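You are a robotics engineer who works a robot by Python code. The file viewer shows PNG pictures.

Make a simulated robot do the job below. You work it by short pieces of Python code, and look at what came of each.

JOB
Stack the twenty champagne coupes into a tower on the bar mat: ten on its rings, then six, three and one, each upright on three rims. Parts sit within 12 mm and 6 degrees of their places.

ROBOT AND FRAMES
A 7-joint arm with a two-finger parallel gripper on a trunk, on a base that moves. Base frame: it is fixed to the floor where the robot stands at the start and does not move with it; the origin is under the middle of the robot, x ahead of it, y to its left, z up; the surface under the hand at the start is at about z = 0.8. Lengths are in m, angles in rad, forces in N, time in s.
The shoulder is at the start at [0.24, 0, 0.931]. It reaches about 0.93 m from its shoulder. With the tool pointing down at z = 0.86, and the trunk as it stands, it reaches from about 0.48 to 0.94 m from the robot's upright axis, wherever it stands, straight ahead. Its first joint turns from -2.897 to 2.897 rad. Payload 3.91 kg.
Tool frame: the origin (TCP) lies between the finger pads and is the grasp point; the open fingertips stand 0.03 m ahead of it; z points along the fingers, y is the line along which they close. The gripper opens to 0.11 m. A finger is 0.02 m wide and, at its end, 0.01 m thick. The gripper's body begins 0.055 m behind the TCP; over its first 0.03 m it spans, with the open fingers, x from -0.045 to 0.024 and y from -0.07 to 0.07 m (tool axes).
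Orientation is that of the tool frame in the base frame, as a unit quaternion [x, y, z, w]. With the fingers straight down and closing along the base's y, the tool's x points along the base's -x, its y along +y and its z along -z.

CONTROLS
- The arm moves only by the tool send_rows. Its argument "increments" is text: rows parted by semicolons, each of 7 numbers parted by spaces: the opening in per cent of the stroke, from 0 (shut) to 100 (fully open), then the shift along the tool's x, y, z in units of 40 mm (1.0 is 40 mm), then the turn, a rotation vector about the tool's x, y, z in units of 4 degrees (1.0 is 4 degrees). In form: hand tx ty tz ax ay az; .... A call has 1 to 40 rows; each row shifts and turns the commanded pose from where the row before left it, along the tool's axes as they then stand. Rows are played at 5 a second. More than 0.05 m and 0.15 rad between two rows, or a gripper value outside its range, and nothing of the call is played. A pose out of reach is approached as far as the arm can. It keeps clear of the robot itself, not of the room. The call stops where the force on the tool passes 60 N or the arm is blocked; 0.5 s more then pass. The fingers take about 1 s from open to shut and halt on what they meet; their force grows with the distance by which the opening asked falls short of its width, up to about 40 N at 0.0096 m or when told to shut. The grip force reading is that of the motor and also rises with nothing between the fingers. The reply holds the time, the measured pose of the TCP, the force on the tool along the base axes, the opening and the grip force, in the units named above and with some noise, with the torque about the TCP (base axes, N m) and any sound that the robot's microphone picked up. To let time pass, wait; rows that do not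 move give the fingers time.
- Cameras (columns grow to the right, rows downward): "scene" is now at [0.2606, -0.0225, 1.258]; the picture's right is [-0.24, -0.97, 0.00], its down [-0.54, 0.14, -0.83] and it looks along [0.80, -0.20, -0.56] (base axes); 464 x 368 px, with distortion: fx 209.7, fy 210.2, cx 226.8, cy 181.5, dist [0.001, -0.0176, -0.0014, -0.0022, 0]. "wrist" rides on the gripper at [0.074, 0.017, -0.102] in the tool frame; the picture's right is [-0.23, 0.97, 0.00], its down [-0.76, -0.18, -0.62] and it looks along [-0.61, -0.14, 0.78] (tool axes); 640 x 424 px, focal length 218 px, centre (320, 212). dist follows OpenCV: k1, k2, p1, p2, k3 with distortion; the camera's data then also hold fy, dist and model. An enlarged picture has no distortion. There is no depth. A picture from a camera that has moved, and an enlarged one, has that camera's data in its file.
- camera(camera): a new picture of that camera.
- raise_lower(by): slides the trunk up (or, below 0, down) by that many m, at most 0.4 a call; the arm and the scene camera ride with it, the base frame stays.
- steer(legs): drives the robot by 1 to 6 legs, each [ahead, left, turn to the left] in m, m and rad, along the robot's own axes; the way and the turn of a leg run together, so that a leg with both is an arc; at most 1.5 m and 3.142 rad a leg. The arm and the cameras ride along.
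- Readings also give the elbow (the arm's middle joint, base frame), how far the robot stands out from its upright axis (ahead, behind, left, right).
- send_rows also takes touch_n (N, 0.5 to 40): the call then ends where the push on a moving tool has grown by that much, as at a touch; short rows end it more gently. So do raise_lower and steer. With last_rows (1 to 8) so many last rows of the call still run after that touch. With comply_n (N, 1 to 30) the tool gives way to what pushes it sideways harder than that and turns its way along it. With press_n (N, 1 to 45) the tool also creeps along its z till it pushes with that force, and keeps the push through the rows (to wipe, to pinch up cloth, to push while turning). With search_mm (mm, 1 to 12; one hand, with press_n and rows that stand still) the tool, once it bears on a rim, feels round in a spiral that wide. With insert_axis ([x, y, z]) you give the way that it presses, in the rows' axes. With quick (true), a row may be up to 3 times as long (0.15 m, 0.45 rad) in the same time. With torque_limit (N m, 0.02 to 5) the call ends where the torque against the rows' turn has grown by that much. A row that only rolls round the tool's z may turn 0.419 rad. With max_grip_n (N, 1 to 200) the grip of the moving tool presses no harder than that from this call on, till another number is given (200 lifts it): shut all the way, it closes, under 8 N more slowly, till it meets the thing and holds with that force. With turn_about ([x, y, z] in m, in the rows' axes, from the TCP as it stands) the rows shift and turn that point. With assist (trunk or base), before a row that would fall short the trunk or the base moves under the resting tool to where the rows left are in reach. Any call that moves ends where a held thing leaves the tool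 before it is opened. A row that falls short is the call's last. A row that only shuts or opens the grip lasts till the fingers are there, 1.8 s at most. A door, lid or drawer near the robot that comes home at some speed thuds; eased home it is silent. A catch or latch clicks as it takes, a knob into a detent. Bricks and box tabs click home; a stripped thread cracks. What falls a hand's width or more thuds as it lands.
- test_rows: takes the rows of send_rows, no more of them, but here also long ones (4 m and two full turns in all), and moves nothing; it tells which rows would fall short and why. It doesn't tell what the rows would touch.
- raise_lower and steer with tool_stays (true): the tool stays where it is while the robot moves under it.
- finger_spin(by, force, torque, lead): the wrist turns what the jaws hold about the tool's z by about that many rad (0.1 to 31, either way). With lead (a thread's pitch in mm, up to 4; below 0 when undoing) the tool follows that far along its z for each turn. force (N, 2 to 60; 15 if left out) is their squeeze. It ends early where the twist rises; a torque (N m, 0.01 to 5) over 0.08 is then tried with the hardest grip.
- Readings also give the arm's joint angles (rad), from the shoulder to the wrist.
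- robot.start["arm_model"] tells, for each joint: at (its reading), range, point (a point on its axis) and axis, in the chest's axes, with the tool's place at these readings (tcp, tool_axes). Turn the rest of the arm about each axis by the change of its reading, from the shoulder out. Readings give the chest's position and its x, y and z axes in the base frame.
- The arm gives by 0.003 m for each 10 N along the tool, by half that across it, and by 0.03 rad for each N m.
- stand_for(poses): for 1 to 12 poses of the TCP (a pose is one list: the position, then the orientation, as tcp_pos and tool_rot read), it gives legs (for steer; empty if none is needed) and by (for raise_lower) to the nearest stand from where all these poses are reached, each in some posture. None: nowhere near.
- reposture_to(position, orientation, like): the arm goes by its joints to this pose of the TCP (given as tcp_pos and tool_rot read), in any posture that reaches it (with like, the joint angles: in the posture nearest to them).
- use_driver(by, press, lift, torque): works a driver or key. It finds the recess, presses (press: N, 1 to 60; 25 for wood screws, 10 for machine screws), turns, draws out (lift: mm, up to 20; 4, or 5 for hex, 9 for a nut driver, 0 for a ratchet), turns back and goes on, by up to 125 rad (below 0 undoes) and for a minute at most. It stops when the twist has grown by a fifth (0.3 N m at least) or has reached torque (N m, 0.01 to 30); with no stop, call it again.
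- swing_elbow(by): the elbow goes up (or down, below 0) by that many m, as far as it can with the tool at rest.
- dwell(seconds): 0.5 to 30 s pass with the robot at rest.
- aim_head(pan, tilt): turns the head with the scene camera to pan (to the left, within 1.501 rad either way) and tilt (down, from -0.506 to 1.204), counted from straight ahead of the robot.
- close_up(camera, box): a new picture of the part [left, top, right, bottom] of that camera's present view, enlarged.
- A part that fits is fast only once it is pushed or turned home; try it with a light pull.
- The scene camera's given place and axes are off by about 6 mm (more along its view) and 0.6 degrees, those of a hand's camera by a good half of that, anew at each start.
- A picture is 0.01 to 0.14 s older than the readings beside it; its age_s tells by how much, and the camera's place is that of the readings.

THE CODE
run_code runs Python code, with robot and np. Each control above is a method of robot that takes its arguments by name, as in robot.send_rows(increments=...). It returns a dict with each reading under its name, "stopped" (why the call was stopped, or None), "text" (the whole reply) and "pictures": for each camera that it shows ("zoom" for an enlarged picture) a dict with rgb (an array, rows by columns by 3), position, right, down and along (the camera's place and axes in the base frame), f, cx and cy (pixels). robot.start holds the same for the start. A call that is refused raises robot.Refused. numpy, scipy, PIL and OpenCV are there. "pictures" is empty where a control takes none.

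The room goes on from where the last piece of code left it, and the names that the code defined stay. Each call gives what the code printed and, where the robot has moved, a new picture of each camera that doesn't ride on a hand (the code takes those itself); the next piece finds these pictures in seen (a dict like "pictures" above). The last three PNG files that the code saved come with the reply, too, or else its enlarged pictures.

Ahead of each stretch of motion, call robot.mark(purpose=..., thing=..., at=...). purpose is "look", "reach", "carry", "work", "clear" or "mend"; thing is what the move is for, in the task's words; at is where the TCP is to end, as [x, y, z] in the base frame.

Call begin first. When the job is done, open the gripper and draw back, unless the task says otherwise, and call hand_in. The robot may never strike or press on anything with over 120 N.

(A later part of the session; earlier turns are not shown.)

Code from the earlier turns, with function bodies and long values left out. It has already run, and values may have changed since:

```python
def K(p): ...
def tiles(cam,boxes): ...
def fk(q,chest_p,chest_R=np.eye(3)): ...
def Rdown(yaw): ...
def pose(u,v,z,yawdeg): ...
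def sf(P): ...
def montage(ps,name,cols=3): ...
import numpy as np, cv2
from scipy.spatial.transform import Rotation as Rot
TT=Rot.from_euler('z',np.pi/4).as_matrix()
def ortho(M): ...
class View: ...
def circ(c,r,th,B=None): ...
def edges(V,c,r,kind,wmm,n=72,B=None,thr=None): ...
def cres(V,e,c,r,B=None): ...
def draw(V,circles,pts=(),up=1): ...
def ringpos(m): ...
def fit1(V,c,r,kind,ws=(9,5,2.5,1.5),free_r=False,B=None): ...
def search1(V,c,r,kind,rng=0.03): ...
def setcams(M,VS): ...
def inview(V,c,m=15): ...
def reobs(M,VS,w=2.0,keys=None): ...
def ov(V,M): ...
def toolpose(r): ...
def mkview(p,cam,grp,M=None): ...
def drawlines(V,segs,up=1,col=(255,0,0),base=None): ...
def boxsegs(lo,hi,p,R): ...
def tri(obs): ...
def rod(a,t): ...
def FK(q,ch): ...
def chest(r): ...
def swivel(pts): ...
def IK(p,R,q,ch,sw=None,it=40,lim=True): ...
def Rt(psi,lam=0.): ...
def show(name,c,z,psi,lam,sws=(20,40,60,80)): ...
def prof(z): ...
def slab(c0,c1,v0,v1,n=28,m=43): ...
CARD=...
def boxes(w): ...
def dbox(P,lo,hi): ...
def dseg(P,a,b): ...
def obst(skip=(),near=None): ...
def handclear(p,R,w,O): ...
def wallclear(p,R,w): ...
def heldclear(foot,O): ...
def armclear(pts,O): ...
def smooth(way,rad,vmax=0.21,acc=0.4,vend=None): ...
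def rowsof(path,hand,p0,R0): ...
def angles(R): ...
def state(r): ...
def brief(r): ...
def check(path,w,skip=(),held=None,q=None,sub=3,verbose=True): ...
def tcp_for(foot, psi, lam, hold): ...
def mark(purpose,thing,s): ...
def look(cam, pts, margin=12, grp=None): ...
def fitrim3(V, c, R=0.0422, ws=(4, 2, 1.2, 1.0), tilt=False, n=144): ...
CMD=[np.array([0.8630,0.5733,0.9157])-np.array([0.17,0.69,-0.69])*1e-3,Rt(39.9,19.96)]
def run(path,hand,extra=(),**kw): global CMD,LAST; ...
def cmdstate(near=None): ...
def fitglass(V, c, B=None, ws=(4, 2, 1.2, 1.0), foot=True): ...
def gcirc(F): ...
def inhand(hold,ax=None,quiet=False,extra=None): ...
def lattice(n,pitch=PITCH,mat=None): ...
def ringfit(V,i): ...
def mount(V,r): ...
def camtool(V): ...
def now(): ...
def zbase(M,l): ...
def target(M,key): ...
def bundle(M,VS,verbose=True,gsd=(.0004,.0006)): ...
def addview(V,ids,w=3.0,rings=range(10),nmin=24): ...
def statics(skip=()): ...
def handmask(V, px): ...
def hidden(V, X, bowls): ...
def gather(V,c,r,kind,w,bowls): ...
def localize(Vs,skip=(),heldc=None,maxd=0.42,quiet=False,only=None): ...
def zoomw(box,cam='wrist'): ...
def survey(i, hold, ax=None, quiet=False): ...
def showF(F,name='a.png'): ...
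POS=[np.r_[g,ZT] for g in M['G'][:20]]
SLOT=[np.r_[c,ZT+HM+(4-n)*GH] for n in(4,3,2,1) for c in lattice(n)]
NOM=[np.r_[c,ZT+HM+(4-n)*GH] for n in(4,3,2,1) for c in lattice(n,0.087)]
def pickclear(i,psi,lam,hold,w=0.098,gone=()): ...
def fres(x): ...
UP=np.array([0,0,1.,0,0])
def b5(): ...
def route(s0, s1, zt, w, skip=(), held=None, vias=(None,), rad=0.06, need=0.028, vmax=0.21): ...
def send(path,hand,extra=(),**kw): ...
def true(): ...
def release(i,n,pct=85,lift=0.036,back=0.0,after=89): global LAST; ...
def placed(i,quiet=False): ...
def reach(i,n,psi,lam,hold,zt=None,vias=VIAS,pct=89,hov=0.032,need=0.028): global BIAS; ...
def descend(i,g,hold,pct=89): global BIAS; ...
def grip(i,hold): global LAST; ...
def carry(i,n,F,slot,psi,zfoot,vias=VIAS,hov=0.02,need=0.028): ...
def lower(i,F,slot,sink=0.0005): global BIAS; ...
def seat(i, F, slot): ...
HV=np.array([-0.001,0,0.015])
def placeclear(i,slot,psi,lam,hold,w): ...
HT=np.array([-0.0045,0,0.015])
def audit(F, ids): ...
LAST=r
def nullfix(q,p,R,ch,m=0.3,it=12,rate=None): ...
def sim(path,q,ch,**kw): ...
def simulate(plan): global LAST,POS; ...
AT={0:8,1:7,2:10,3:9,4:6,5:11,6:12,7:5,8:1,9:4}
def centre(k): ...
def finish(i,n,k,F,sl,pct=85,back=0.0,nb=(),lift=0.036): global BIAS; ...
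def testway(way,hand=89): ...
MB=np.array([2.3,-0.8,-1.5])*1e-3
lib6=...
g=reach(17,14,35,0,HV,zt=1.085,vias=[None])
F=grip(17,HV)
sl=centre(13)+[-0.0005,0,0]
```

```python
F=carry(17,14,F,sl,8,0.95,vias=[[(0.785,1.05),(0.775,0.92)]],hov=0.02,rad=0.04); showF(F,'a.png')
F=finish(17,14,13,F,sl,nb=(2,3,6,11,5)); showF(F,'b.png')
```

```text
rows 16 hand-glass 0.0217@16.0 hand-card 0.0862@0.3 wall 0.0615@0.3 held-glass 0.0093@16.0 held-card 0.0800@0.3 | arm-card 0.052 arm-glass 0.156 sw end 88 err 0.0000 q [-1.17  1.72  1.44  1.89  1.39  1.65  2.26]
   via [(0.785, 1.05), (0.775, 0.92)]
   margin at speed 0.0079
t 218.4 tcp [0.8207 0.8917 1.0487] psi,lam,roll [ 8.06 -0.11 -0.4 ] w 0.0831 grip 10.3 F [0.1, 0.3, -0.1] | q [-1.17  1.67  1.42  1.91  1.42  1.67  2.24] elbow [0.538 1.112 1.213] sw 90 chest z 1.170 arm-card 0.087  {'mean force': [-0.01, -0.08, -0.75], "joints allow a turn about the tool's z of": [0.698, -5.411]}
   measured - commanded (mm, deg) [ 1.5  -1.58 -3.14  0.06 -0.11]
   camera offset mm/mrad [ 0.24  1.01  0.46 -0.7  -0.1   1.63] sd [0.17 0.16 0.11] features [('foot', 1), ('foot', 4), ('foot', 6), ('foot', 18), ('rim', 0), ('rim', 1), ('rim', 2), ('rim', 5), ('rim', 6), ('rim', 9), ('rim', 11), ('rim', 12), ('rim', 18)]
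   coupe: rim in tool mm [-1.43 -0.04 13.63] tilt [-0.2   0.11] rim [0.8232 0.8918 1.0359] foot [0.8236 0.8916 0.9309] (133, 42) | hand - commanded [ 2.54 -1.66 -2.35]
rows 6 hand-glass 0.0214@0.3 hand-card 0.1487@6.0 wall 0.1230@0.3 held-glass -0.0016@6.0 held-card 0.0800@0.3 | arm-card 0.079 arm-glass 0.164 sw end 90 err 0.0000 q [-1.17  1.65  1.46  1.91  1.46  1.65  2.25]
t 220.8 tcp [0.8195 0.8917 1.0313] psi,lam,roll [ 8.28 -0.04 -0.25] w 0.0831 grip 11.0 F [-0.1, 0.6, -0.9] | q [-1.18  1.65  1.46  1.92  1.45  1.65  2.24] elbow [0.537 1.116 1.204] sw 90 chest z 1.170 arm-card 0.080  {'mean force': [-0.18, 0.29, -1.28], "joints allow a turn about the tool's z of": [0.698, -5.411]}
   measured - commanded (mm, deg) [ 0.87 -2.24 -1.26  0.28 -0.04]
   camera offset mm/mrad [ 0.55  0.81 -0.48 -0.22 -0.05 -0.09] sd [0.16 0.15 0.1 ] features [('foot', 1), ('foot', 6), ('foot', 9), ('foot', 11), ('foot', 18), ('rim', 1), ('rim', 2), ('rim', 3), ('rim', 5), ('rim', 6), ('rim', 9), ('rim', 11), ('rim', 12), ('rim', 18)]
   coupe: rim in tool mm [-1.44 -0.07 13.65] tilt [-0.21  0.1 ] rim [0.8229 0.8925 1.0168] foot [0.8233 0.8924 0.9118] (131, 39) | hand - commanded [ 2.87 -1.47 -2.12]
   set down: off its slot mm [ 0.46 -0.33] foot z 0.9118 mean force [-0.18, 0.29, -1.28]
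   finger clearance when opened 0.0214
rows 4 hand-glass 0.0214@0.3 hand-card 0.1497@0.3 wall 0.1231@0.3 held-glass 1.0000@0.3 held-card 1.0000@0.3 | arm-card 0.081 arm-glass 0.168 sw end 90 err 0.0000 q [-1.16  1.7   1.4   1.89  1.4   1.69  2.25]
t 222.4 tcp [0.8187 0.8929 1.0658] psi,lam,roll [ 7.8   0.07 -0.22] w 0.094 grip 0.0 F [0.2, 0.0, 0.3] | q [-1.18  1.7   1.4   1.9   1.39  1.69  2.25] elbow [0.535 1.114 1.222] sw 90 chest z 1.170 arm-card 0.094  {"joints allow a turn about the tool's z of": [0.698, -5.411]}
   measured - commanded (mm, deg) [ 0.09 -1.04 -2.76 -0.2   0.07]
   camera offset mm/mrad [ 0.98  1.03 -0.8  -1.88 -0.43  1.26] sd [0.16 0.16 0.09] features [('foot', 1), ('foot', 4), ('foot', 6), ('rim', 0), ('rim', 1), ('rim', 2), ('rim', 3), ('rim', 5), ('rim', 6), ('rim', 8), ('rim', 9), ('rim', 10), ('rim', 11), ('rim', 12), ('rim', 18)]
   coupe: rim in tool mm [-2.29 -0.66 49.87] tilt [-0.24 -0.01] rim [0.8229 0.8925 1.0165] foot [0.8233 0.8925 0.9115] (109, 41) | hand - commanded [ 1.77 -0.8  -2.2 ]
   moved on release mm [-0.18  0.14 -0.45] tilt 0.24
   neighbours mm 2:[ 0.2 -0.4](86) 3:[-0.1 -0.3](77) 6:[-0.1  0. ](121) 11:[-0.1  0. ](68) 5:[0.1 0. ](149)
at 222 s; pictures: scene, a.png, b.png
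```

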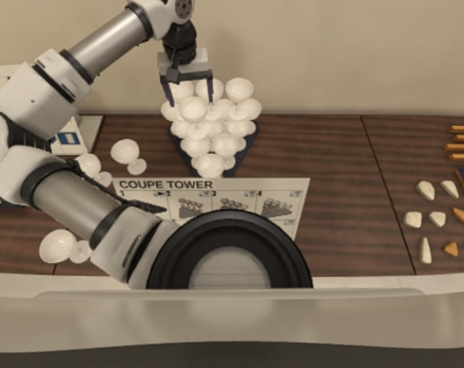

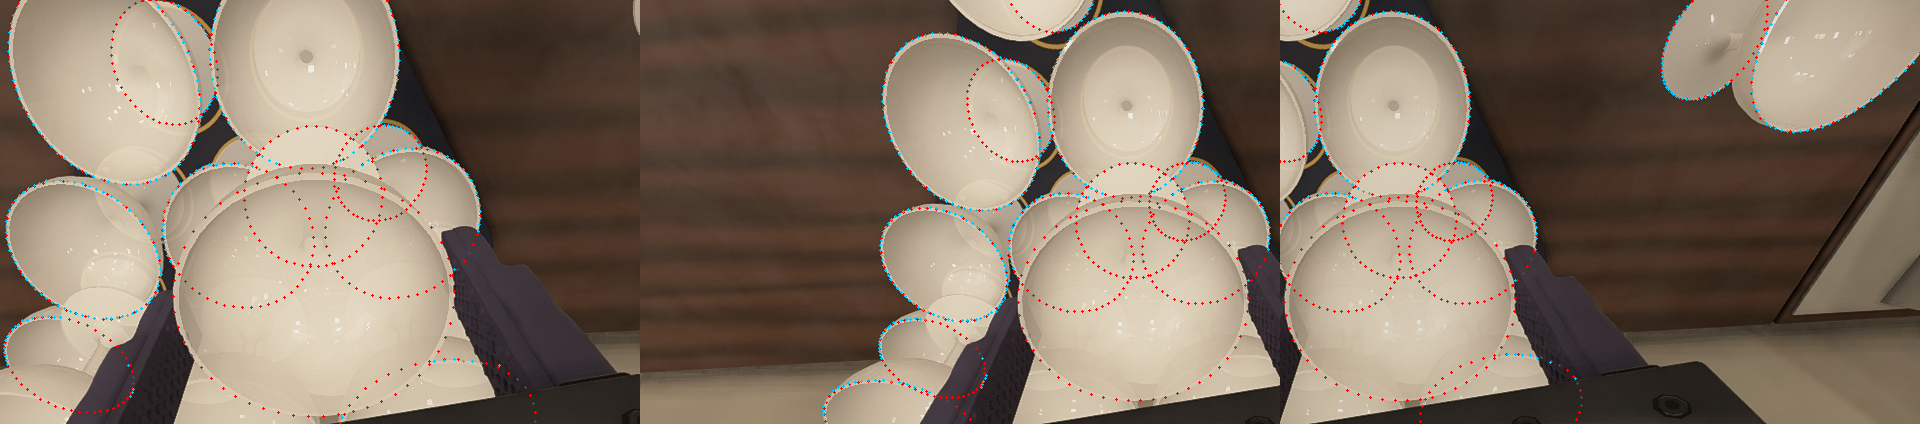

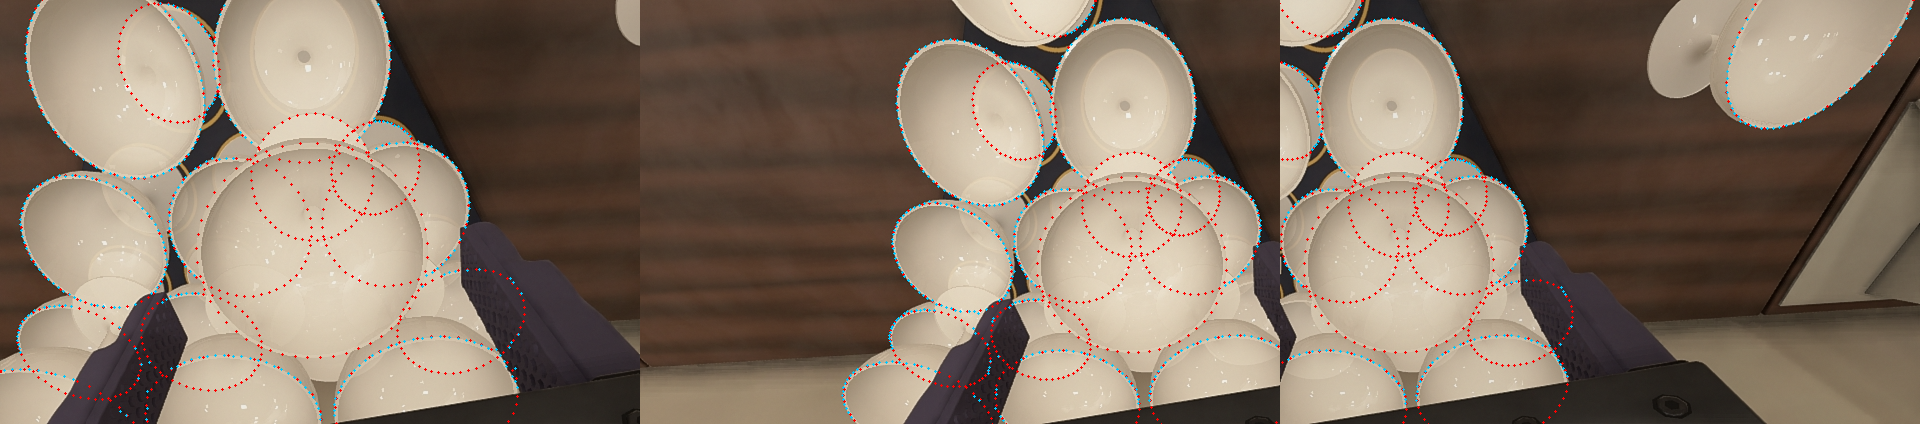

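```python
HT=np.array([-0.005,0,0.015])
g=reach(18,15,45,0,HT,zt=1.08,vias=[None])
F=descend(18,g,HT)
F=grip(18,HT); BIAS=MB.copy()
for sh in (0.001,0.002):
    sl=centre(14)+sh*np.array([-.866,-.5,0])
    for psi in (29,30,31,32):
        print(sh,psi,np.round([placeclear(18,sl,psi,0,F['hold'],w)[0]*1e3 for w in(0.083,0.0902)],1),[round(np.linalg.norm((sl-POS[AT[k]])[:2]),4) for k in (11,12,13)])
```

```text
rows 14 hand-glass 0.0184@14.0 hand-card 0.0772@14.0 wall 0.1238@0.3 held-glass 1.0000@0.3 held-card 1.0000@0.3 | arm-card 0.070 arm-glass 0.177 sw end 90 err 0.0000 q [-1.59  1.56  1.59  1.78  1.59  1.55  2.15]
   via None
   margin at speed 0.0184
t 226.2 tcp [0.7514 1.1207 0.9509] psi,lam,roll [44.89  0.11  0.  ] w 0.0979 grip 0.1 F [0.5, -0.4, 0.8] | q [-1.59  1.54  1.57  1.79  1.6   1.57  2.15] elbow [0.391 1.156 1.155] sw 91 chest z 1.165 arm-card 0.066  {"joints allow a turn about the tool's z of": [0.698, -5.236]}
   measured - commanded (mm, deg) [ 0.65  0.43 -2.6  -0.11  0.11]
   camera offset mm/mrad [ 0.42 -0.83  0.71 -0.26 -0.29 -0.31] sd [0.17 0.21 0.1 ] features [('foot', 5), ('foot', 6), ('foot', 7), ('foot', 8), ('foot', 11), ('foot', 15), ('foot', 19), ('rim', 6), ('rim', 8), ('rim', 19)]
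   coupe: rim in tool mm [-4.55 -0.01 44.93] tilt [-0.02  0.12] rim [0.7568 1.1235 0.9047] foot [0.7568 1.1233 0.7997] (137, 89) | hand - commanded [ 2.66  0.13 -3.86]
   coupe - estimate mm [ 0.18  0.37 -0.28]
rows 4 hand-glass 0.0066@3.0 hand-card 0.0731@4.0 wall 0.1700@0.3 held-glass 1.0000@0.3 held-card 1.0000@0.3 | arm-card 0.052 arm-glass 0.160 sw end 91 err 0.0000 q [-1.59  1.51  1.62  1.78  1.64  1.54  2.16]
t 227.4 tcp [0.7521 1.1198 0.9198] psi,lam,roll [44.89  0.11  0.  ] w 0.0979 grip 0.1 F [-0.5, 0.7, 0.7] | q [-1.59  1.51  1.62  1.79  1.64  1.53  2.15] elbow [0.392 1.158 1.141] sw 91 chest z 1.165 arm-card 0.051  {"joints allow a turn about the tool's z of": [0.698, -5.236]}
   measured - commanded (mm, deg) [ 1.49 -0.55 -3.77 -0.11  0.11]
   coupe: rim in tool mm [-5.62  0.14 14.61] tilt [0.01 0.02] rim [0.7569 1.1233 0.9048] foot [0.7569 1.1232 0.7998] (132, 93) | hand - commanded [ 2.35 -1.18 -4.13]
   grip: width 0.0816 force 6.6 [0.06, 0.07, -0.09] None
   coupe: rim in tool mm [-5.62 -0.2  14.65] tilt [0.06 0.01] rim [0.7571 1.1231 0.9047] foot [0.7569 1.1231 0.7997] (127, 92) | hand - commanded [ 2.28 -1.05 -4.15]
0.001 29 [5.8 3.9] [np.float64(0.0917), np.float64(0.0908), np.float64(0.0905)]
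0.001 30 [6.6 4.9] [np.float64(0.0917), np.float64(0.0908), np.float64(0.0905)]
0.001 31 [6.8 5. ] [np.float64(0.0917), np.float64(0.0908), np.float64(0.0905)]
0.001 32 [6.1 4.1] [np.float64(0.0917), np.float64(0.0908), np.float64(0.0905)]
0.002 29 [6.7 4.9] [np.float64(0.0927), np.float64(0.0913), np.float64(0.091)]
0.002 30 [7.3 5.6] [np.float64(0.0927), np.float64(0.0913), np.float64(0.091)]
0.002 31 [7.6 5.8] [np.float64(0.0927), np.float64(0.0913), np.float64(0.091)]
0.002 32 [6.9 5.1] [np.float64(0.0927), np.float64(0.0913), np.float64(0.091)]
at 229 s; pictures: scene, 568_zoom.png, 569_zoom.png, 570_zoom.png
```

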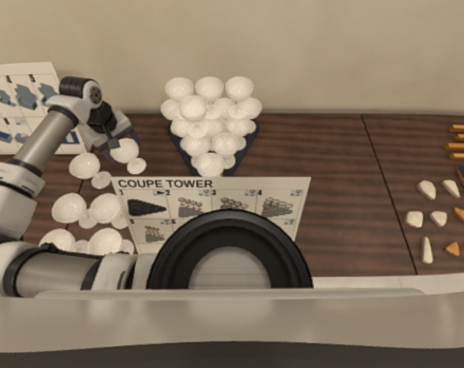

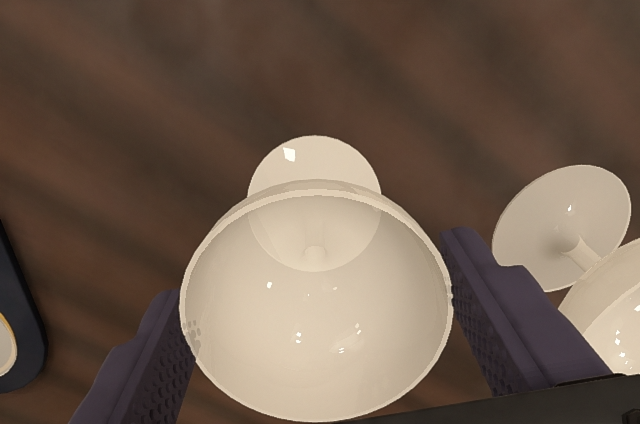

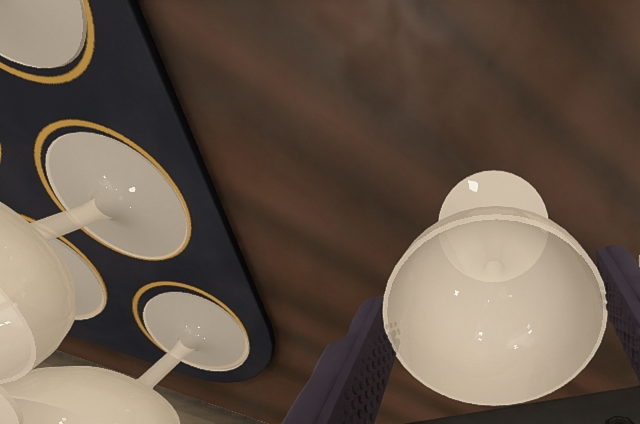

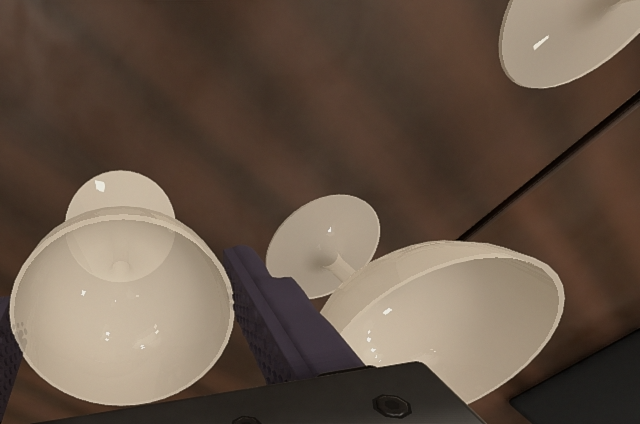

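```python
sl=centre(14)+0.0004*np.array([-.866,-.5,0]); BIAS=np.array([2.4,-1.2,-2.4])*1e-3; MB=BIAS.copy()
F=carry(18,15,F,sl,30.6,0.952,vias=[[(0.715,0.97),(0.715,0.79)]],hov=0.022,rad=0.04); showF(F,'a.png')
```

```text
rows 18 hand-glass 0.0091@18.0 hand-card 0.0732@0.3 wall 0.1144@18.0 held-glass 0.0104@18.0 held-card 0.0800@0.3 | arm-card 0.056 arm-glass 0.164 sw end 84 err 0.0000 q [-1.01  1.78  1.46  1.94  1.34  1.59  1.65]
   via [(0.715, 0.97), (0.715, 0.79)]
   margin at speed 0.0084
t 233.0 tcp [0.8177 0.7983 1.0535] psi,lam,roll [30.64 -0.23 -0.03] w 0.0815 grip 7.3 F [-0.6, 0.7, -1.7] | q [-1.    1.74  1.45  1.95  1.36  1.61  1.64] elbow [0.583 1.075 1.234] sw 86 chest z 1.169 arm-card 0.091  {'mean force': [-0.04, 0.18, -1.37], "joints allow a turn about the tool's z of": [1.396, -4.712]}
   measured - commanded (mm, deg) [ 1.98 -2.48 -2.55  0.04 -0.23]
   camera offset mm/mrad [ 1.38 -0.14  0.18  0.13 -0.12  0.67] sd [0.16 0.16 0.12] features [('foot', 4), ('foot', 5), ('foot', 9), ('foot', 12), ('rim', 0), ('rim', 1), ('rim', 4), ('rim', 5), ('rim', 9), ('rim', 11), ('rim', 12), ('rim', 17)]
   coupe: rim in tool mm [-5.81 -0.23 15.01] tilt [-0.18 -0.07] rim [0.8239 0.8024 1.0378] foot [0.8242 0.8025 0.9328] (100, 42) | hand - commanded [ 3.11 -1.19 -3.21]
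at 233 s; pictures: scene, a.png
```

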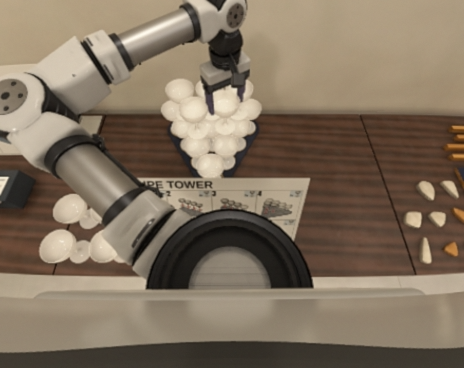

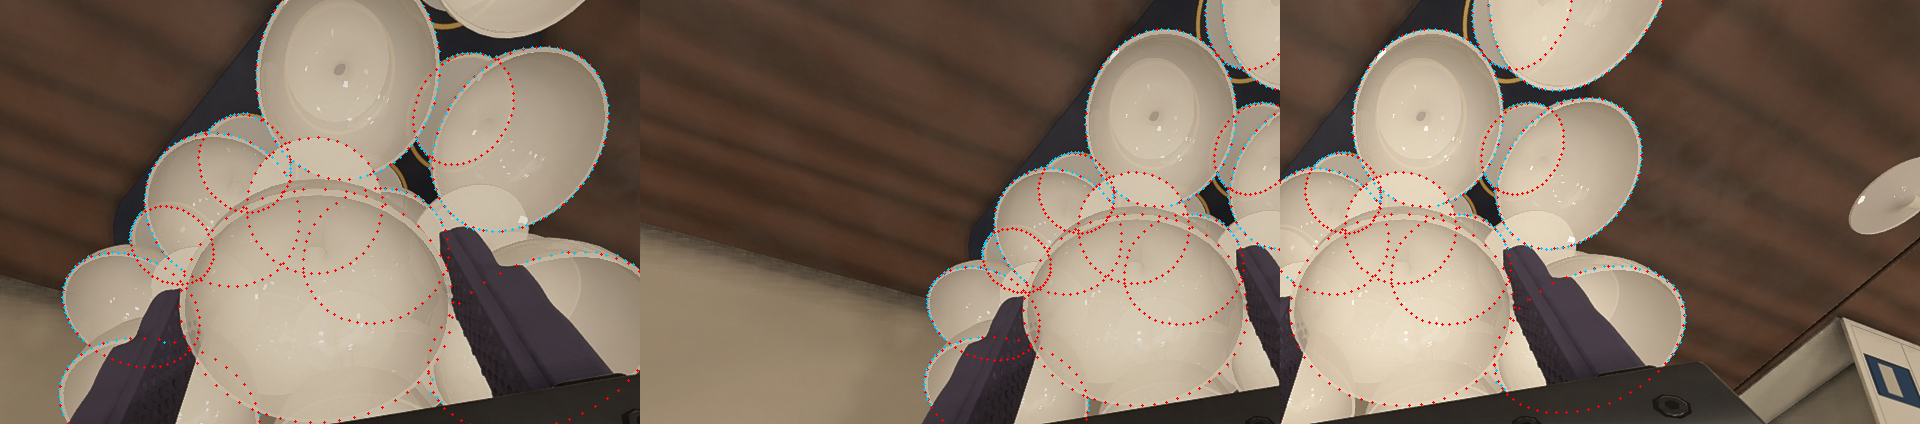

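```python
lib6=lib6.replace("F['n'][0]>90","F['n'][0]>70"); exec(lib6)
F=finish(18,15,14,F,sl,pct=81.5,back=0.004,nb=(3,0,17,11,12,1)); showF(F,'b.png')
```

```text
rows 6 hand-glass 0.0064@1.3 hand-card 0.1442@6.0 wall 0.1142@0.3 held-glass -0.0016@6.0 held-card 0.0800@0.3 | arm-card 0.084 arm-glass 0.158 sw end 85 err 0.0000 q [-1.    1.72  1.49  1.96  1.4   1.59  1.64]
t 235.5 tcp [0.8157 0.7982 1.0324] psi,lam,roll [30.64 -0.23 -0.03] w 0.0815 grip 6.8 F [0.0, 1.1, -0.7] | q [-1.    1.72  1.49  1.96  1.4   1.59  1.63] elbow [0.583 1.077 1.228] sw 86 chest z 1.169 arm-card 0.084  {'mean force': [0.01, -0.15, -0.92], "joints allow a turn about the tool's z of": [1.396, -4.712]}
   measured - commanded (mm, deg) [ 0.81 -2.4  -2.42  0.04 -0.23]
   camera offset mm/mrad [-0.3   0.61  0.79  0.13  0.02  1.12] sd [0.15 0.16 0.11] features [('foot', 4), ('foot', 5), ('foot', 9), ('foot', 12), ('rim', 0), ('rim', 1), ('rim', 4), ('rim', 5), ('rim', 6), ('rim', 9), ('rim', 11), ('rim', 12), ('rim', 17)]
   coupe: rim in tool mm [-5.8  -0.19 14.94] tilt [-0.19 -0.07] rim [0.823  0.8022 1.0168] foot [0.8233 0.8024 0.9118] (111, 46) | hand - commanded [ 3.06 -1.2  -3.03]
   set down: off its slot mm [0.27 0.08] foot z 0.9118 mean force [0.01, -0.15, -0.92]
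   finger clearance when opened 0.0051
rows 4 hand-glass 0.0053@0.3 hand-card 0.1450@0.3 wall 0.1135@0.3 held-glass 1.0000@0.3 held-card 1.0000@0.3 | arm-card 0.085 arm-glass 0.162 sw end 85 err 0.0000 q [-1.    1.76  1.43  1.95  1.34  1.63  1.64]
t 237.3 tcp [0.8119 0.7976 1.0689] psi,lam,roll [30.64 -0.1  -0.13] w 0.0897 grip 0.0 F [0.2, -0.4, 0.2] | q [-1.01  1.76  1.42  1.96  1.34  1.63  1.63] elbow [0.582 1.076 1.245] sw 85 chest z 1.169 arm-card 0.097  {"joints allow a turn about the tool's z of": [1.396, -4.712]}
   measured - commanded (mm, deg) [ 0.44 -0.93 -1.92  0.04 -0.1 ]
   camera offset mm/mrad [ 0.82  0.07 -0.45 -0.63 -0.24  1.32] sd [0.15 0.15 0.1 ] features [('foot', 4), ('foot', 5), ('foot', 9), ('foot', 12), ('rim', 0), ('rim', 1), ('rim', 3), ('rim', 4), ('rim', 5), ('rim', 9), ('rim', 11), ('rim', 12), ('rim', 17)]
   coupe: rim in tool mm [-10.25  -0.71  51.9 ] tilt [-0.24  0.03] rim [0.823  0.8024 1.0166] foot [0.8235 0.8024 0.9116] (107, 40) | hand - commanded [ 2.48 -0.65 -2.32]
   moved on release mm [-0.07  0.05 -0.42] tilt 0.25
   neighbours mm 3:[-0.  -0.2](75) 0:[-0.2 -0.2](83) 17:[-0.1  0.4](91) 11:[-0.3 -0.2](42) 12:[-0.1  0. ](128) 1:[ 0.1 -0. ](165)
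at 237 s; pictures: scene, b.png
```

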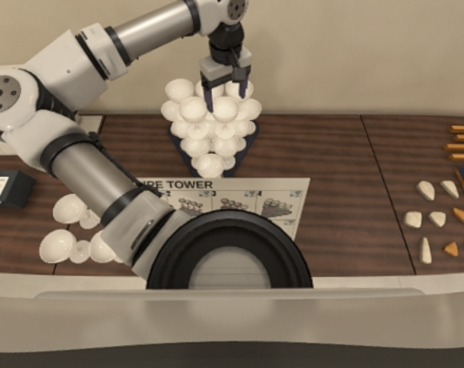

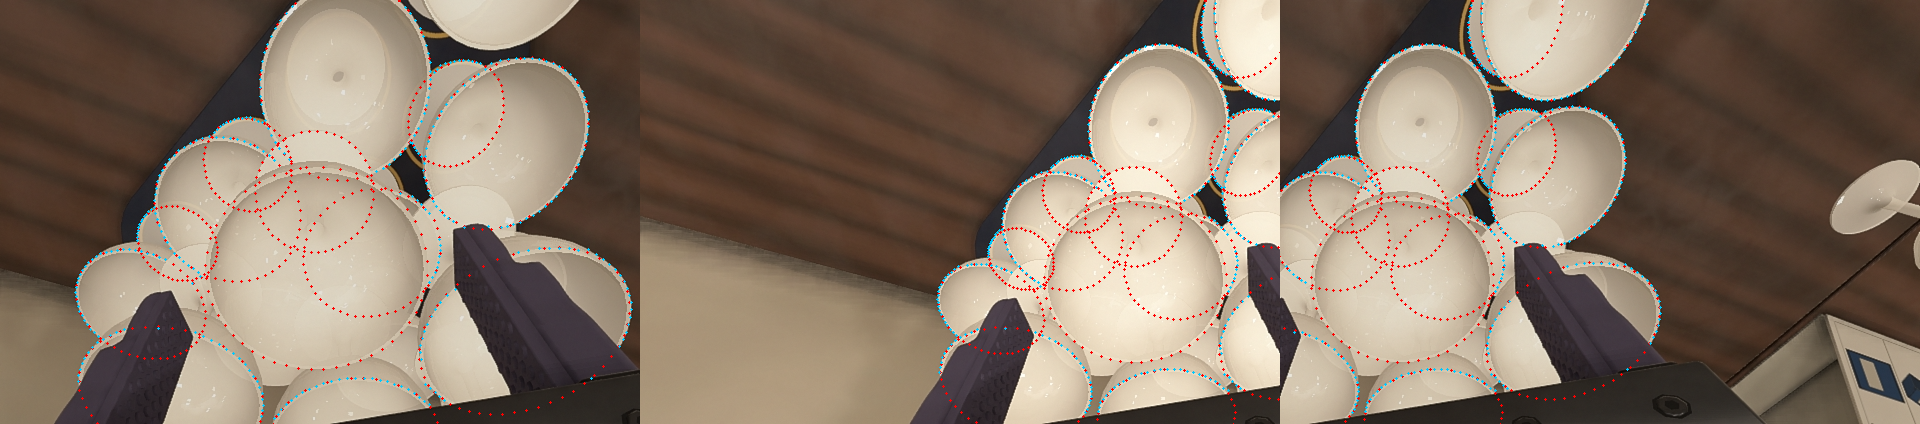

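```python
BIAS=np.array([2.4,-1.0,-3.0])*1e-3
g=reach(19,16,50,0,HV,zt=1.085,vias=[None])
F=descend(19,g,HV)
F=grip(19,HV); BIAS=MB.copy()
sl=centre(15); print([round(np.linalg.norm((sl-POS[AT[k]])[:2]),4) for k in (13,14)])
F=carry(19,16,F,sl,6,0.952,vias=[(0.70,0.90)],hov=0.02,rad=0.04); showF(F,'a.png')
```

```text
rows 18 hand-glass 0.0184@18.0 hand-card 0.1194@18.0 wall 0.1155@0.3 held-glass 1.0000@0.3 held-card 1.0000@0.3 | arm-card 0.100 arm-glass 0.193 sw end 89 err 0.0000 q [-1.72  1.56  1.6   1.6   1.58  1.55  2.38]
   via None
   margin at speed 0.0184
t 241.8 tcp [0.6998 1.2348 0.9514] psi,lam,roll [49.93 -0.12 -0.11] w 0.0978 grip 0.0 F [-0.9, 0.4, 0.1] | q [-1.72  1.57  1.59  1.6   1.57  1.55  2.39] elbow [0.343 1.16  1.16 ] sw 89 chest z 1.163 arm-card 0.121  {"joints allow a turn about the tool's z of": [0.524, -5.411]}
   measured - commanded (mm, deg) [ 1.23 -0.6  -3.6  -0.07 -0.12]
   camera offset mm/mrad [-0.02  0.16  0.05  0.04  0.01 -0.01] sd [0.27 0.38 0.77] features [('foot', 15)]
   coupe: rim in tool mm [-1.08 -0.03 46.5 ] tilt [-0.11  0.  ] rim [0.7023 1.2355 0.9042] foot [0.7025 1.2355 0.7992] (144, 84) | hand - commanded [ 2.83 -0.58 -4.31]
   coupe - estimate mm [ 0.72  0.35 -0.81]
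rows 4 hand-glass 0.0069@2.0 hand-card 0.1176@4.0 wall 0.2208@3.0 held-glass 1.0000@0.3 held-card 1.0000@0.3 | arm-card 0.109 arm-glass 0.162 sw end 89 err 0.0000 q [-1.71  1.53  1.63  1.59  1.61  1.51  2.38]
t 243.1 tcp [0.6989 1.2346 0.92  ] psi,lam,roll [49.93 -0.12 -0.11] w 0.0978 grip 0.1 F [-0.3, 0.0, 0.0] | q [-1.72  1.53  1.63  1.6   1.61  1.51  2.39] elbow [0.348 1.161 1.148] sw 89 chest z 1.163 arm-card 0.110  {"joints allow a turn about the tool's z of": [0.524, -5.411]}
   measured - commanded (mm, deg) [ 0.02 -1.16 -3.5  -0.07 -0.12]
   coupe: rim in tool mm [-1.8   0.36 14.97] tilt [-0.1   0.01] rim [0.7024 1.2355 0.9056] foot [0.7026 1.2355 0.8006] (144, 90) | hand - commanded [ 2.6  -1.8  -2.98]
   grip: width 0.0808 force 11.5 [0.14, 0.18, 0.14] None
   coupe: rim in tool mm [-1.8   0.02 14.87] tilt [-0.02 -0.11] rim [0.7027 1.2353 0.9056] foot [0.7027 1.2355 0.8006] (131, 79) | hand - commanded [ 2.58 -1.79 -3.04]
[np.float64(0.0899), np.float64(0.0895)]
rows 19 hand-glass 0.0229@19.0 hand-card 0.0923@11.3 wall 0.2025@19.0 held-glass 0.0091@19.0 held-card 0.0789@11.0 | arm-card 0.112 arm-glass 0.175 sw end 84 err 0.0000 q [-1.25  1.77  1.4   2.18  1.31  1.59  2.08]
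   via (0.7, 0.9)
   margin at speed 0.0078
t 249.1 tcp [0.7421 0.8475 1.0515] psi,lam,roll [ 5.95  0.04 -0.11] w 0.0808 grip 11.7 F [-1.4, -0.4, -0.7] | q [-1.26  1.77  1.4   2.19  1.31  1.6   2.09] elbow [0.503 1.121 1.238] sw 84 chest z 1.163 arm-card 0.116  {'mean force': [-0.11, 0.06, -1.2], "joints allow a turn about the tool's z of": [0.873, -2.269]}
   measured - commanded (mm, deg) [ 0.93 -0.54 -2.77 -0.05  0.04]
   camera offset mm/mrad [-0.22  1.11  0.21  0.32  0.37  0.26] sd [0.19 0.2  0.23] features [('foot', 1), ('foot', 5), ('rim', 1), ('rim', 4), ('rim', 5)]
   coupe: rim in tool mm [-1.92 -0.02 15.14] tilt [-0.32 -0.26] rim [0.746  0.8479 1.0361] foot [0.7466 0.8483 0.9311] (98, 40) | hand - commanded [ 3.   -0.38 -2.96]
at 249 s; pictures: scene, a.png
```

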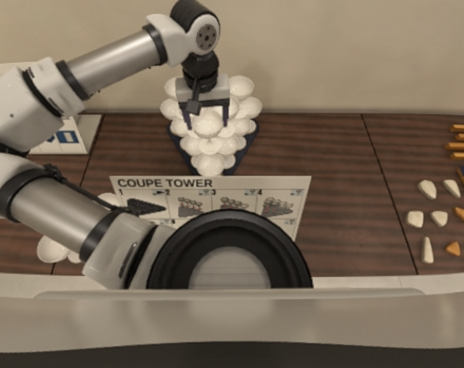

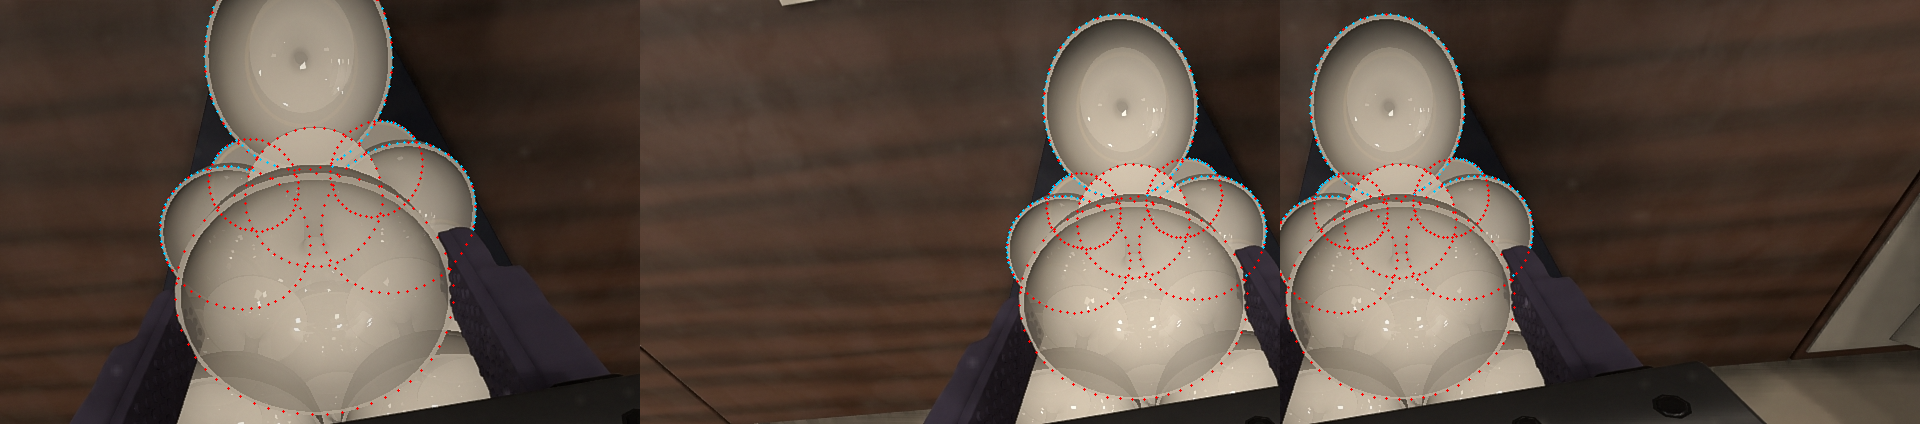

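```python
F=finish(19,16,15,F,sl,nb=(17,18,5,1,4),lift=0.05); showF(F,'b.png')
for k in range(10,16): print(k,np.round((POS[AT[k]]-NOM[k])[:2]*1e3,1))
print([POS[i] for i in (13,14,15,16)])
```

```text
rows 6 hand-glass 0.0225@0.3 hand-card 0.0822@6.0 wall 0.2023@0.3 held-glass -0.0016@6.0 held-card 0.0800@0.3 | arm-card 0.105 arm-glass 0.165 sw end 84 err 0.0000 q [-1.25  1.74  1.44  2.2   1.36  1.57  2.07]
t 250.9 tcp [0.7403 0.8456 1.0339] psi,lam,roll [ 5.95  0.04 -0.11] w 0.0808 grip 11.9 F [0.7, 0.3, -2.4] | q [-1.26  1.74  1.44  2.21  1.35  1.57  2.07] elbow [0.508 1.122 1.231] sw 84 chest z 1.163 arm-card 0.105  {'mean force': [0.37, -0.08, -1.17], "joints allow a turn about the tool's z of": [0.873, -2.793]}
   measured - commanded (mm, deg) [ 0.05 -1.46 -0.83 -0.05  0.04]
   camera offset mm/mrad [ 0.41  0.29 -0.31 -0.06  0.1   0.7 ] sd [0.17 0.18 0.14] features [('foot', 1), ('foot', 5), ('rim', 1), ('rim', 4), ('rim', 5), ('rim', 17), ('rim', 18)]
   coupe: rim in tool mm [-1.93 -0.02 15.15] tilt [-0.29 -0.28] rim [0.7447 0.8459 1.0171] foot [0.7452 0.8464 0.9121] (114, 41) | hand - commanded [ 2.56 -1.43 -2.46]
   set down: off its slot mm [-0.14 -0.62] foot z 0.9121 mean force [0.37, -0.08, -1.17]
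   finger clearance when opened 0.0233
rows 5 hand-glass 0.0233@0.3 hand-card 0.0832@0.3 wall 0.2033@0.3 held-glass 1.0000@0.3 held-card 1.0000@0.3 | arm-card 0.107 arm-glass 0.169 sw end 84 err 0.0000 q [-1.25  1.8   1.33  2.16  1.25  1.63  2.09]
t 253.0 tcp [0.7385 0.8453 1.0832] psi,lam,roll [ 5.95  0.04 -0.11] w 0.0939 grip 0.1 F [0.6, 0.1, -0.8] | q [-1.26  1.8   1.33  2.17  1.25  1.64  2.09] elbow [0.503 1.119 1.249] sw 85 chest z 1.163 arm-card 0.125  {"joints allow a turn about the tool's z of": [0.873, -1.571]}
   measured - commanded (mm, deg) [-1.72 -1.81 -1.53 -0.05  0.04]
   camera offset mm/mrad [0.56 1.47 0.35 0.04 0.36 0.43] sd [0.18 0.18 0.12] features [('foot', 1), ('foot', 5), ('rim', 1), ('rim', 4), ('rim', 5), ('rim', 6), ('rim', 12), ('rim', 17), ('rim', 18)]
   coupe: rim in tool mm [-2.95  0.61 65.48] tilt [-0.27 -0.02] rim [0.7449 0.8465 1.0165] foot [0.7454 0.8465 0.9115] (103, 38) | hand - commanded [ 1.86 -1.6  -2.76]
   moved on release mm [-0.07  0.09 -0.54] tilt 0.27
   neighbours mm 17:[-0.1  0.2](96) 18:[-0.2 -0.4](106) 5:[0. 0.](134) 1:[ 0.1 -0. ](104) 4:[0. 0.](150)
10 [1.  2.2]
11 [ 1.7 -1.2]
12 [ 0.7 -4.5]
13 [-1.3  0.6]
14 [-2.3 -2.5]
15 [-4.5 -1. ]
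[array([0.462 , 1.2403, 0.8   ]), array([0.4634, 1.1118, 0.8   ]), array([0.5643, 1.2395, 0.8   ]), array([0.5631, 1.1346, 0.8   ])]
at 253 s; pictures: scene, b.png
```

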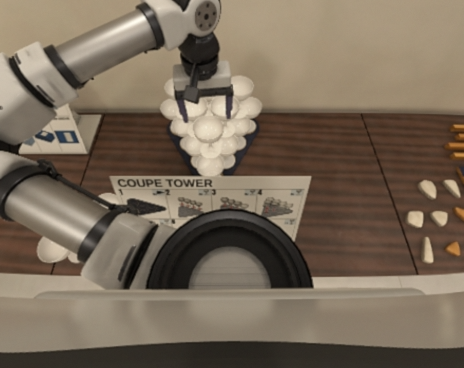

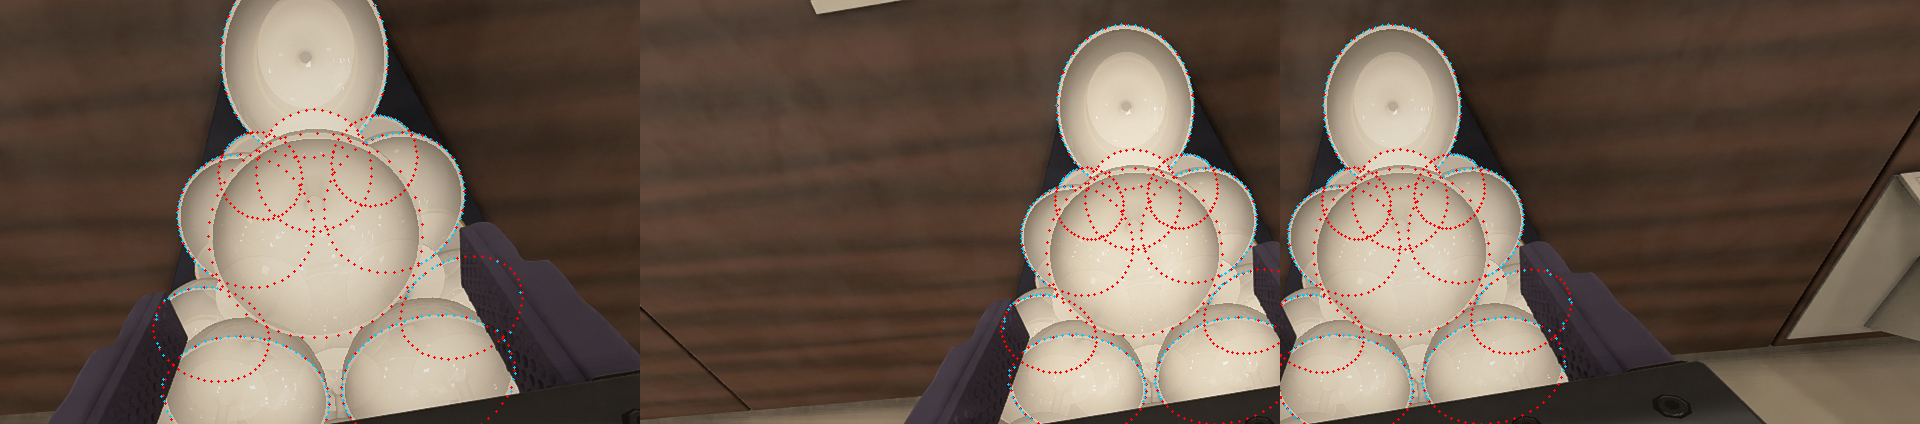

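```python
def dense(a,b,n=25): return np.array([a+(b-a)*k/n for k in range(n+1)])
for i in (16,15,13,14):
    g=tcp_for(POS[i],45,0,HV); w=[true(),np.array([0.75,1.12,1.08,40,0]),g+UP*0.16,g]
    qq=sim(np.vstack([dense(w[0],w[1]),dense(w[1],w[2]),dense(w[2],w[3])]),np.array(LAST['joint angles']),chest(LAST)); print(i,np.round(qq[-1],2),testway(w[1:])[:110])
psis=np.arange(-30,301,15); print(psis)
for i,gone in ((15,()),(16,(15,)),(13,(15,16)),(14,(15,16,13)),(14,(15,16))):
  for lam in (0,20,-20):
    print(i,lam,' '.join('%3d'%(1e3*min(pickclear(i,ps,lam,HV,gone=gone)[:2])) for ps in psis))
PP=[list(TT.T@s[:3])+list(Rot.from_matrix(TT.T@Rt(*s[3:])).as_quat()) for s in [tcp_for(POS[13],60,0,HV),tcp_for(POS[14],90,0,HV),tcp_for(POS[16],30,0,HV),tcp_for(SLOT[17],30,0,HV)+UP*.04,tcp_for(SLOT[19],10,20,HV)+UP*.04]]
print(robot.stand_for(poses=[[float(x) for x in p] for p in PP])['text'])
```

```text
16 [-2.14  1.53  1.66  2.19  1.65  1.52  2.29] would fall short: row 2, 3 (row 2: the arm would meet the robot's body; short by 0.012 m and 0.0 rad; another 
15 [-2.08  1.54  1.65  1.86  1.62  1.51  2.57] every row is in reach
13 [-2.34  1.63  1.71  1.98  1.57  1.42  2.71] would fall short: row 2, 3 (row 2: the arm would meet the robot's body; short by 0.111 m and 0.017 rad; anothe
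14 [-2.46  1.53  1.68  2.39  1.68  1.53  2.42] would fall short: row 2, 3 (row 2: the arm would meet the robot's body; short by 0.106 m and 0.035 rad; anothe
[-30 -15   0  15  30  45  60  75  90 105 120 135 150 165 180 195 210 225 240 255 270 285 300]
15 0  10   3   2   2  10  20   6   0   0   1   9  22   9   2   2   3  11  22   8   0   0   0   7
15 20   8   2   2   2   9  17   6   0   0   0   6  18   8   2   2   2   9  18   6   0   0   0   6
15 -20   9   2   2   2   7  16   4   0   0   1   8  18   6   1   2   3  10  19   7   0   0   0   5
16 0   8  12  21  17  17  15  11  -5 -19 -16 -11   6  17  17  21  12   8   9  19   7   0   0   0
16 20  19  20  21   9   3  -9 -17 -24 -25 -26 -18  -1   0  12  21  20  21  30  17   4   0   0   0
16 -20  -1  12  21  22  26  29  15   3   0   0   1   9  21  22  21   5  -6  -8 -17 -23 -23 -24 -16
13 0  33  26  26  25  31  43  50  50  50  50  50  44  32  25  26  26  32  44  50  50  50  50  50
13 20  31  25  25  21  26  37  50  50  50  50  50  38  26  21  25  25  30  41  50  50  50  50  50
13 -20  28  22  25  25  29  39  50  50  50  50  50  40  29  25  25  22  27  39  49  50  50  50  49
14 0  24  12   3   2   2   9  11  22  27  31  11  -2  -8  -2   3   2   3  10  10   5  19  30  35
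14 20  23   9   3   4   0   2   4   0   3   0 -11 -19 -20 -11   0   2   7  13  18  29  45  50  47
14 -20   2  -5  -1   2   5  13  20  35  48  50  44  33  21   8   3   4   0   2   5  -2  -8  -1  -1
14 0  24  12   3   2   2   9  11  22  27  31  11  -2  -8  -2   3   2   3  10  10   5  19  30  35
14 20  23   9   3   4   0   2   4   0   3   0 -11 -19 -20 -11   0   2   7  13  18  29  45  50  47
14 -20   2  -5  -1   2   5  13  20  35  48  50  44  33  21   8   3   4   0   2   5  -2  -8  -1  -1
legs: [[0.0, 0.0, 0.262]]
by: 0.0
at 253 s; pictures: scene
```

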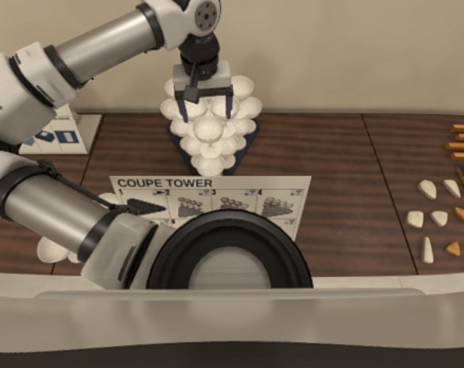

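```python
def simstand(bu,bv,hd,plan,verbose=False):
    global POS
    ch=(np.array([bu+0.14*np.cos(np.radians(hd)),bv+0.14*np.sin(np.radians(hd)),1.163]),Rot.from_euler('z',hd,degrees=True).as_matrix())
    P0=[p.copy() for p in POS]; out=[]
    i,k,pp,pl,lam=plan[0][:5]; s=tcp_for(POS[i],pp,lam,HV)+UP*0.16
    q,_=IK(s[:3],Rt(*s[3:]),np.array([-1.6,1.6,1.5,1.8,1.5,1.6,2.0]),ch,np.radians(92),it=100)
    try:
        for i,k,pp,pl,lam,zf,via in plan:
            g=tcp_for(POS[i],pp,lam,HV); t=tcp_for(SLOT[k],pl,lam,HV); zt=zf+t[2]-SLOT[k][2]
            a=s.copy(); a[2]+=0.01; b=g.copy(); b[2]=a[2]
            p1=smooth([s,a,b,g],0.06) if np.linalg.norm((s-g)[:2])>0.01 else smooth([s,g],0.06)
            a=g.copy(); a[2]=zt; b=t.copy(); b[2]=zt
            p2=smooth([g,a,b,t],0.05)
            qq=sim(np.vstack([p1,p2[1:]]),q,ch); q=qq[-1]; O=obst((i,))
            pts=[FK(x,ch)[0] for x in qq]; err=max(np.linalg.norm(FK(x,ch)[2]-y[:3]) for x,y in zip(qq,np.vstack([p1,p2[1:]])[1:]))
            print('  %d->%d q1 min %.2f q2 max %.2f q4 %.2f..%.2f q6 max %.2f q7 %.2f..%.2f | card %.3f glass %.3f elbow z min %.2f err %.4f'%(i,k,qq[:,0].min(),qq[:,1].max(),qq[:,3].min(),qq[:,3].max(),qq[:,5].max(),qq[:,6].min(),qq[:,6].max(),min(armclear(x,CARD) for x in pts),min(armclear(x,O) for x in pts),min(x[3][2] for x in pts),err))
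            POS[i]=SLOT[k].copy(); s=t+UP*0.04
    finally: POS=P0
planV=[(15,17,45,30,0,1.055,None),(16,16,30,48,0,1.055,None),(14,18,95,10,0,1.055,None),(13,19,70,10,20,1.16,None)]
planN=[(15,17,45,120,-20,1.055,None),(16,16,45,125,-20,1.055,None),(14,18,100,170,-20,1.055,None),(13,19,110,150,-20,1.16,None)]
for st in ((0.0,0.80,0),(0.06,0.72,20),(0.10,0.69,28),(0.07,0.72,28)):
    for nm,pl in (('V',planV),('N',planN)):
        print(st,nm); simstand(*st,pl)
```

```text
(0.0, 0.8, 0) V
  15->17 q1 min -1.75 q2 max 1.94 q4 1.02..1.63 q6 max 1.78 q7 2.07..2.53 | card 0.134 glass 0.163 elbow z min 1.15 err 0.0000
  16->16 q1 min -1.78 q2 max 1.95 q4 0.96..1.94 q6 max 1.80 q7 1.95..2.50 | card 0.044 glass 0.162 elbow z min 1.17 err 0.0000
  14->18 q1 min -2.07 q2 max 1.95 q4 0.92..2.22 q6 max 1.80 q7 1.32..2.33 | card 0.074 glass 0.164 elbow z min 1.18 err 0.0000
  13->19 q1 min -2.14 q2 max 1.97 q4 1.34..2.11 q6 max 1.80 q7 1.91..2.36 | card 0.122 glass 0.188 elbow z min 1.14 err 0.0000
(0.0, 0.8, 0) N
  15->17 q1 min -1.52 q2 max 2.05 q4 1.13..1.35 q6 max 1.94 q7 0.52..2.72 | card 0.124 glass 0.172 elbow z min 1.21 err 0.0000
  16->16 q1 min -1.62 q2 max 2.02 q4 1.16..1.65 q6 max 1.91 q7 0.54..2.38 | card 0.087 glass 0.173 elbow z min 1.20 err 0.0000
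  14->18 q1 min -2.09 q2 max 1.88 q4 1.13..2.03 q6 max 1.72 q7 -0.58..1.49 | card 0.125 glass 0.148 elbow z min 1.15 err 0.0000
  13->19 q1 min -2.01 q2 max 2.03 q4 1.26..1.85 q6 max 1.93 q7 -0.55..1.67 | card 0.141 glass 0.192 elbow z min 1.17 err 0.0000
(0.06, 0.72, 20) V
  15->17 q1 min -1.53 q2 max 1.93 q4 1.28..1.74 q6 max 1.78 q7 1.97..2.54 | card 0.128 glass 0.163 elbow z min 1.15 err 0.0000
  16->16 q1 min -1.56 q2 max 1.95 q4 1.23..2.06 q6 max 1.79 q7 1.82..2.52 | card 0.044 glass 0.163 elbow z min 1.17 err 0.0000
  14->18 q1 min -1.87 q2 max 1.95 q4 1.20..2.31 q6 max 1.80 q7 1.37..2.24 | card 0.074 glass 0.164 elbow z min 1.18 err 0.0000
  13->19 q1 min -1.92 q2 max 1.97 q4 1.52..2.18 q6 max 1.80 q7 1.98..2.27 | card 0.122 glass 0.188 elbow z min 1.13 err 0.0000
(0.06, 0.72, 20) N
  15->17 q1 min -1.32 q2 max 2.05 q4 1.29..1.54 q6 max 1.94 q7 0.42..2.70 | card 0.122 glass 0.172 elbow z min 1.21 err 0.0000
  16->16 q1 min -1.41 q2 max 2.02 q4 1.39..1.78 q6 max 1.91 q7 0.44..2.38 | card 0.087 glass 0.173 elbow z min 1.20 err 0.0000
  14->18 q1 min -1.87 q2 max 1.88 q4 1.36..2.11 q6 max 1.73 q7 -0.66..1.55 | card 0.125 glass 0.148 elbow z min 1.16 err 0.0000
  13->19 q1 min -1.78 q2 max 2.03 q4 1.37..1.98 q6 max 1.94 q7 -0.62..1.71 | card 0.136 glass 0.192 elbow z min 1.17 err 0.0000
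(0.1, 0.69, 28) V
  15->17 q1 min -1.46 q2 max 1.93 q4 1.41..1.80 q6 max 1.78 q7 1.90..2.55 | card 0.122 glass 0.163 elbow z min 1.15 err 0.0000
  16->16 q1 min -1.50 q2 max 1.94 q4 1.36..2.11 q6 max 1.79 q7 1.76..2.54 | card 0.044 glass 0.164 elbow z min 1.17 err 0.0000
  14->18 q1 min -1.82 q2 max 1.95 q4 1.33..2.35 q6 max 1.79 q7 1.40..2.19 | card 0.074 glass 0.164 elbow z min 1.18 err 0.0000
  13->19 q1 min -1.86 q2 max 1.97 q4 1.62..2.21 q6 max 1.80 q7 2.03..2.22 | card 0.122 glass 0.189 elbow z min 1.12 err 0.0000
(0.1, 0.69, 28) N
  15->17 q1 min -1.25 q2 max 2.05 q4 1.36..1.63 q6 max 1.94 q7 0.37..2.70 | card 0.123 glass 0.172 elbow z min 1.21 err 0.0000
  16->16 q1 min -1.35 q2 max 2.01 q4 1.50..1.85 q6 max 1.91 q7 0.38..2.39 | card 0.087 glass 0.173 elbow z min 1.20 err 0.0000
  14->18 q1 min -1.81 q2 max 1.89 q4 1.48..2.14 q6 max 1.74 q7 -0.69..1.59 | card 0.125 glass 0.148 elbow z min 1.17 err 0.0000
  13->19 q1 min -1.70 q2 max 2.04 q4 1.41..2.05 q6 max 1.94 q7 -0.66..1.74 | card 0.136 glass 0.192 elbow z min 1.17 err 0.0000
(0.07, 0.72, 28) V
  15->17 q1 min -1.39 q2 max 1.93 q4 1.26..1.83 q6 max 1.78 q7 1.92..2.45 | card 0.126 glass 0.163 elbow z min 1.15 err 0.0000
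  16->16 q1 min -1.40 q2 max 1.95 q4 1.21..2.13 q6 max 1.79 q7 1.77..2.43 | card 0.044 glass 0.164 elbow z min 1.17 err 0.0000
  14->18 q1 min -1.71 q2 max 1.95 q4 1.20..2.38 q6 max 1.80 q7 1.28..2.18 | card 0.074 glass 0.163 elbow z min 1.18 err 0.0000
  13->19 q1 min -1.78 q2 max 1.98 q4 1.51..2.26 q6 max 1.81 q7 1.90..2.21 | card 0.122 glass 0.188 elbow z min 1.13 err 0.0000
(0.07, 0.72, 28) N
  15->17 q1 min -1.20 q2 max 2.04 q4 1.40..1.58 q6 max 1.93 q7 0.37..2.60 | card 0.122 glass 0.172 elbow z min 1.21 err 0.0000
  16->16 q1 min -1.27 q2 max 2.00 q4 1.40..1.86 q6 max 1.89 q7 0.38..2.29 | card 0.090 glass 0.172 elbow z min 1.20 err 0.0000
  14->18 q1 min -1.73 q2 max 1.87 q4 1.38..2.20 q6 max 1.71 q7 -0.72..1.46 | card 0.125 glass 0.148 elbow z min 1.15 err 0.0000
  13->19 q1 min -1.67 q2 max 2.02 q4 1.46..2.02 q6 max 1.91 q7 -0.69..1.63 | card 0.136 glass 0.192 elbow z min 1.17 err 0.0000
at 253 s; pictures: none, as the robot has not moved
```

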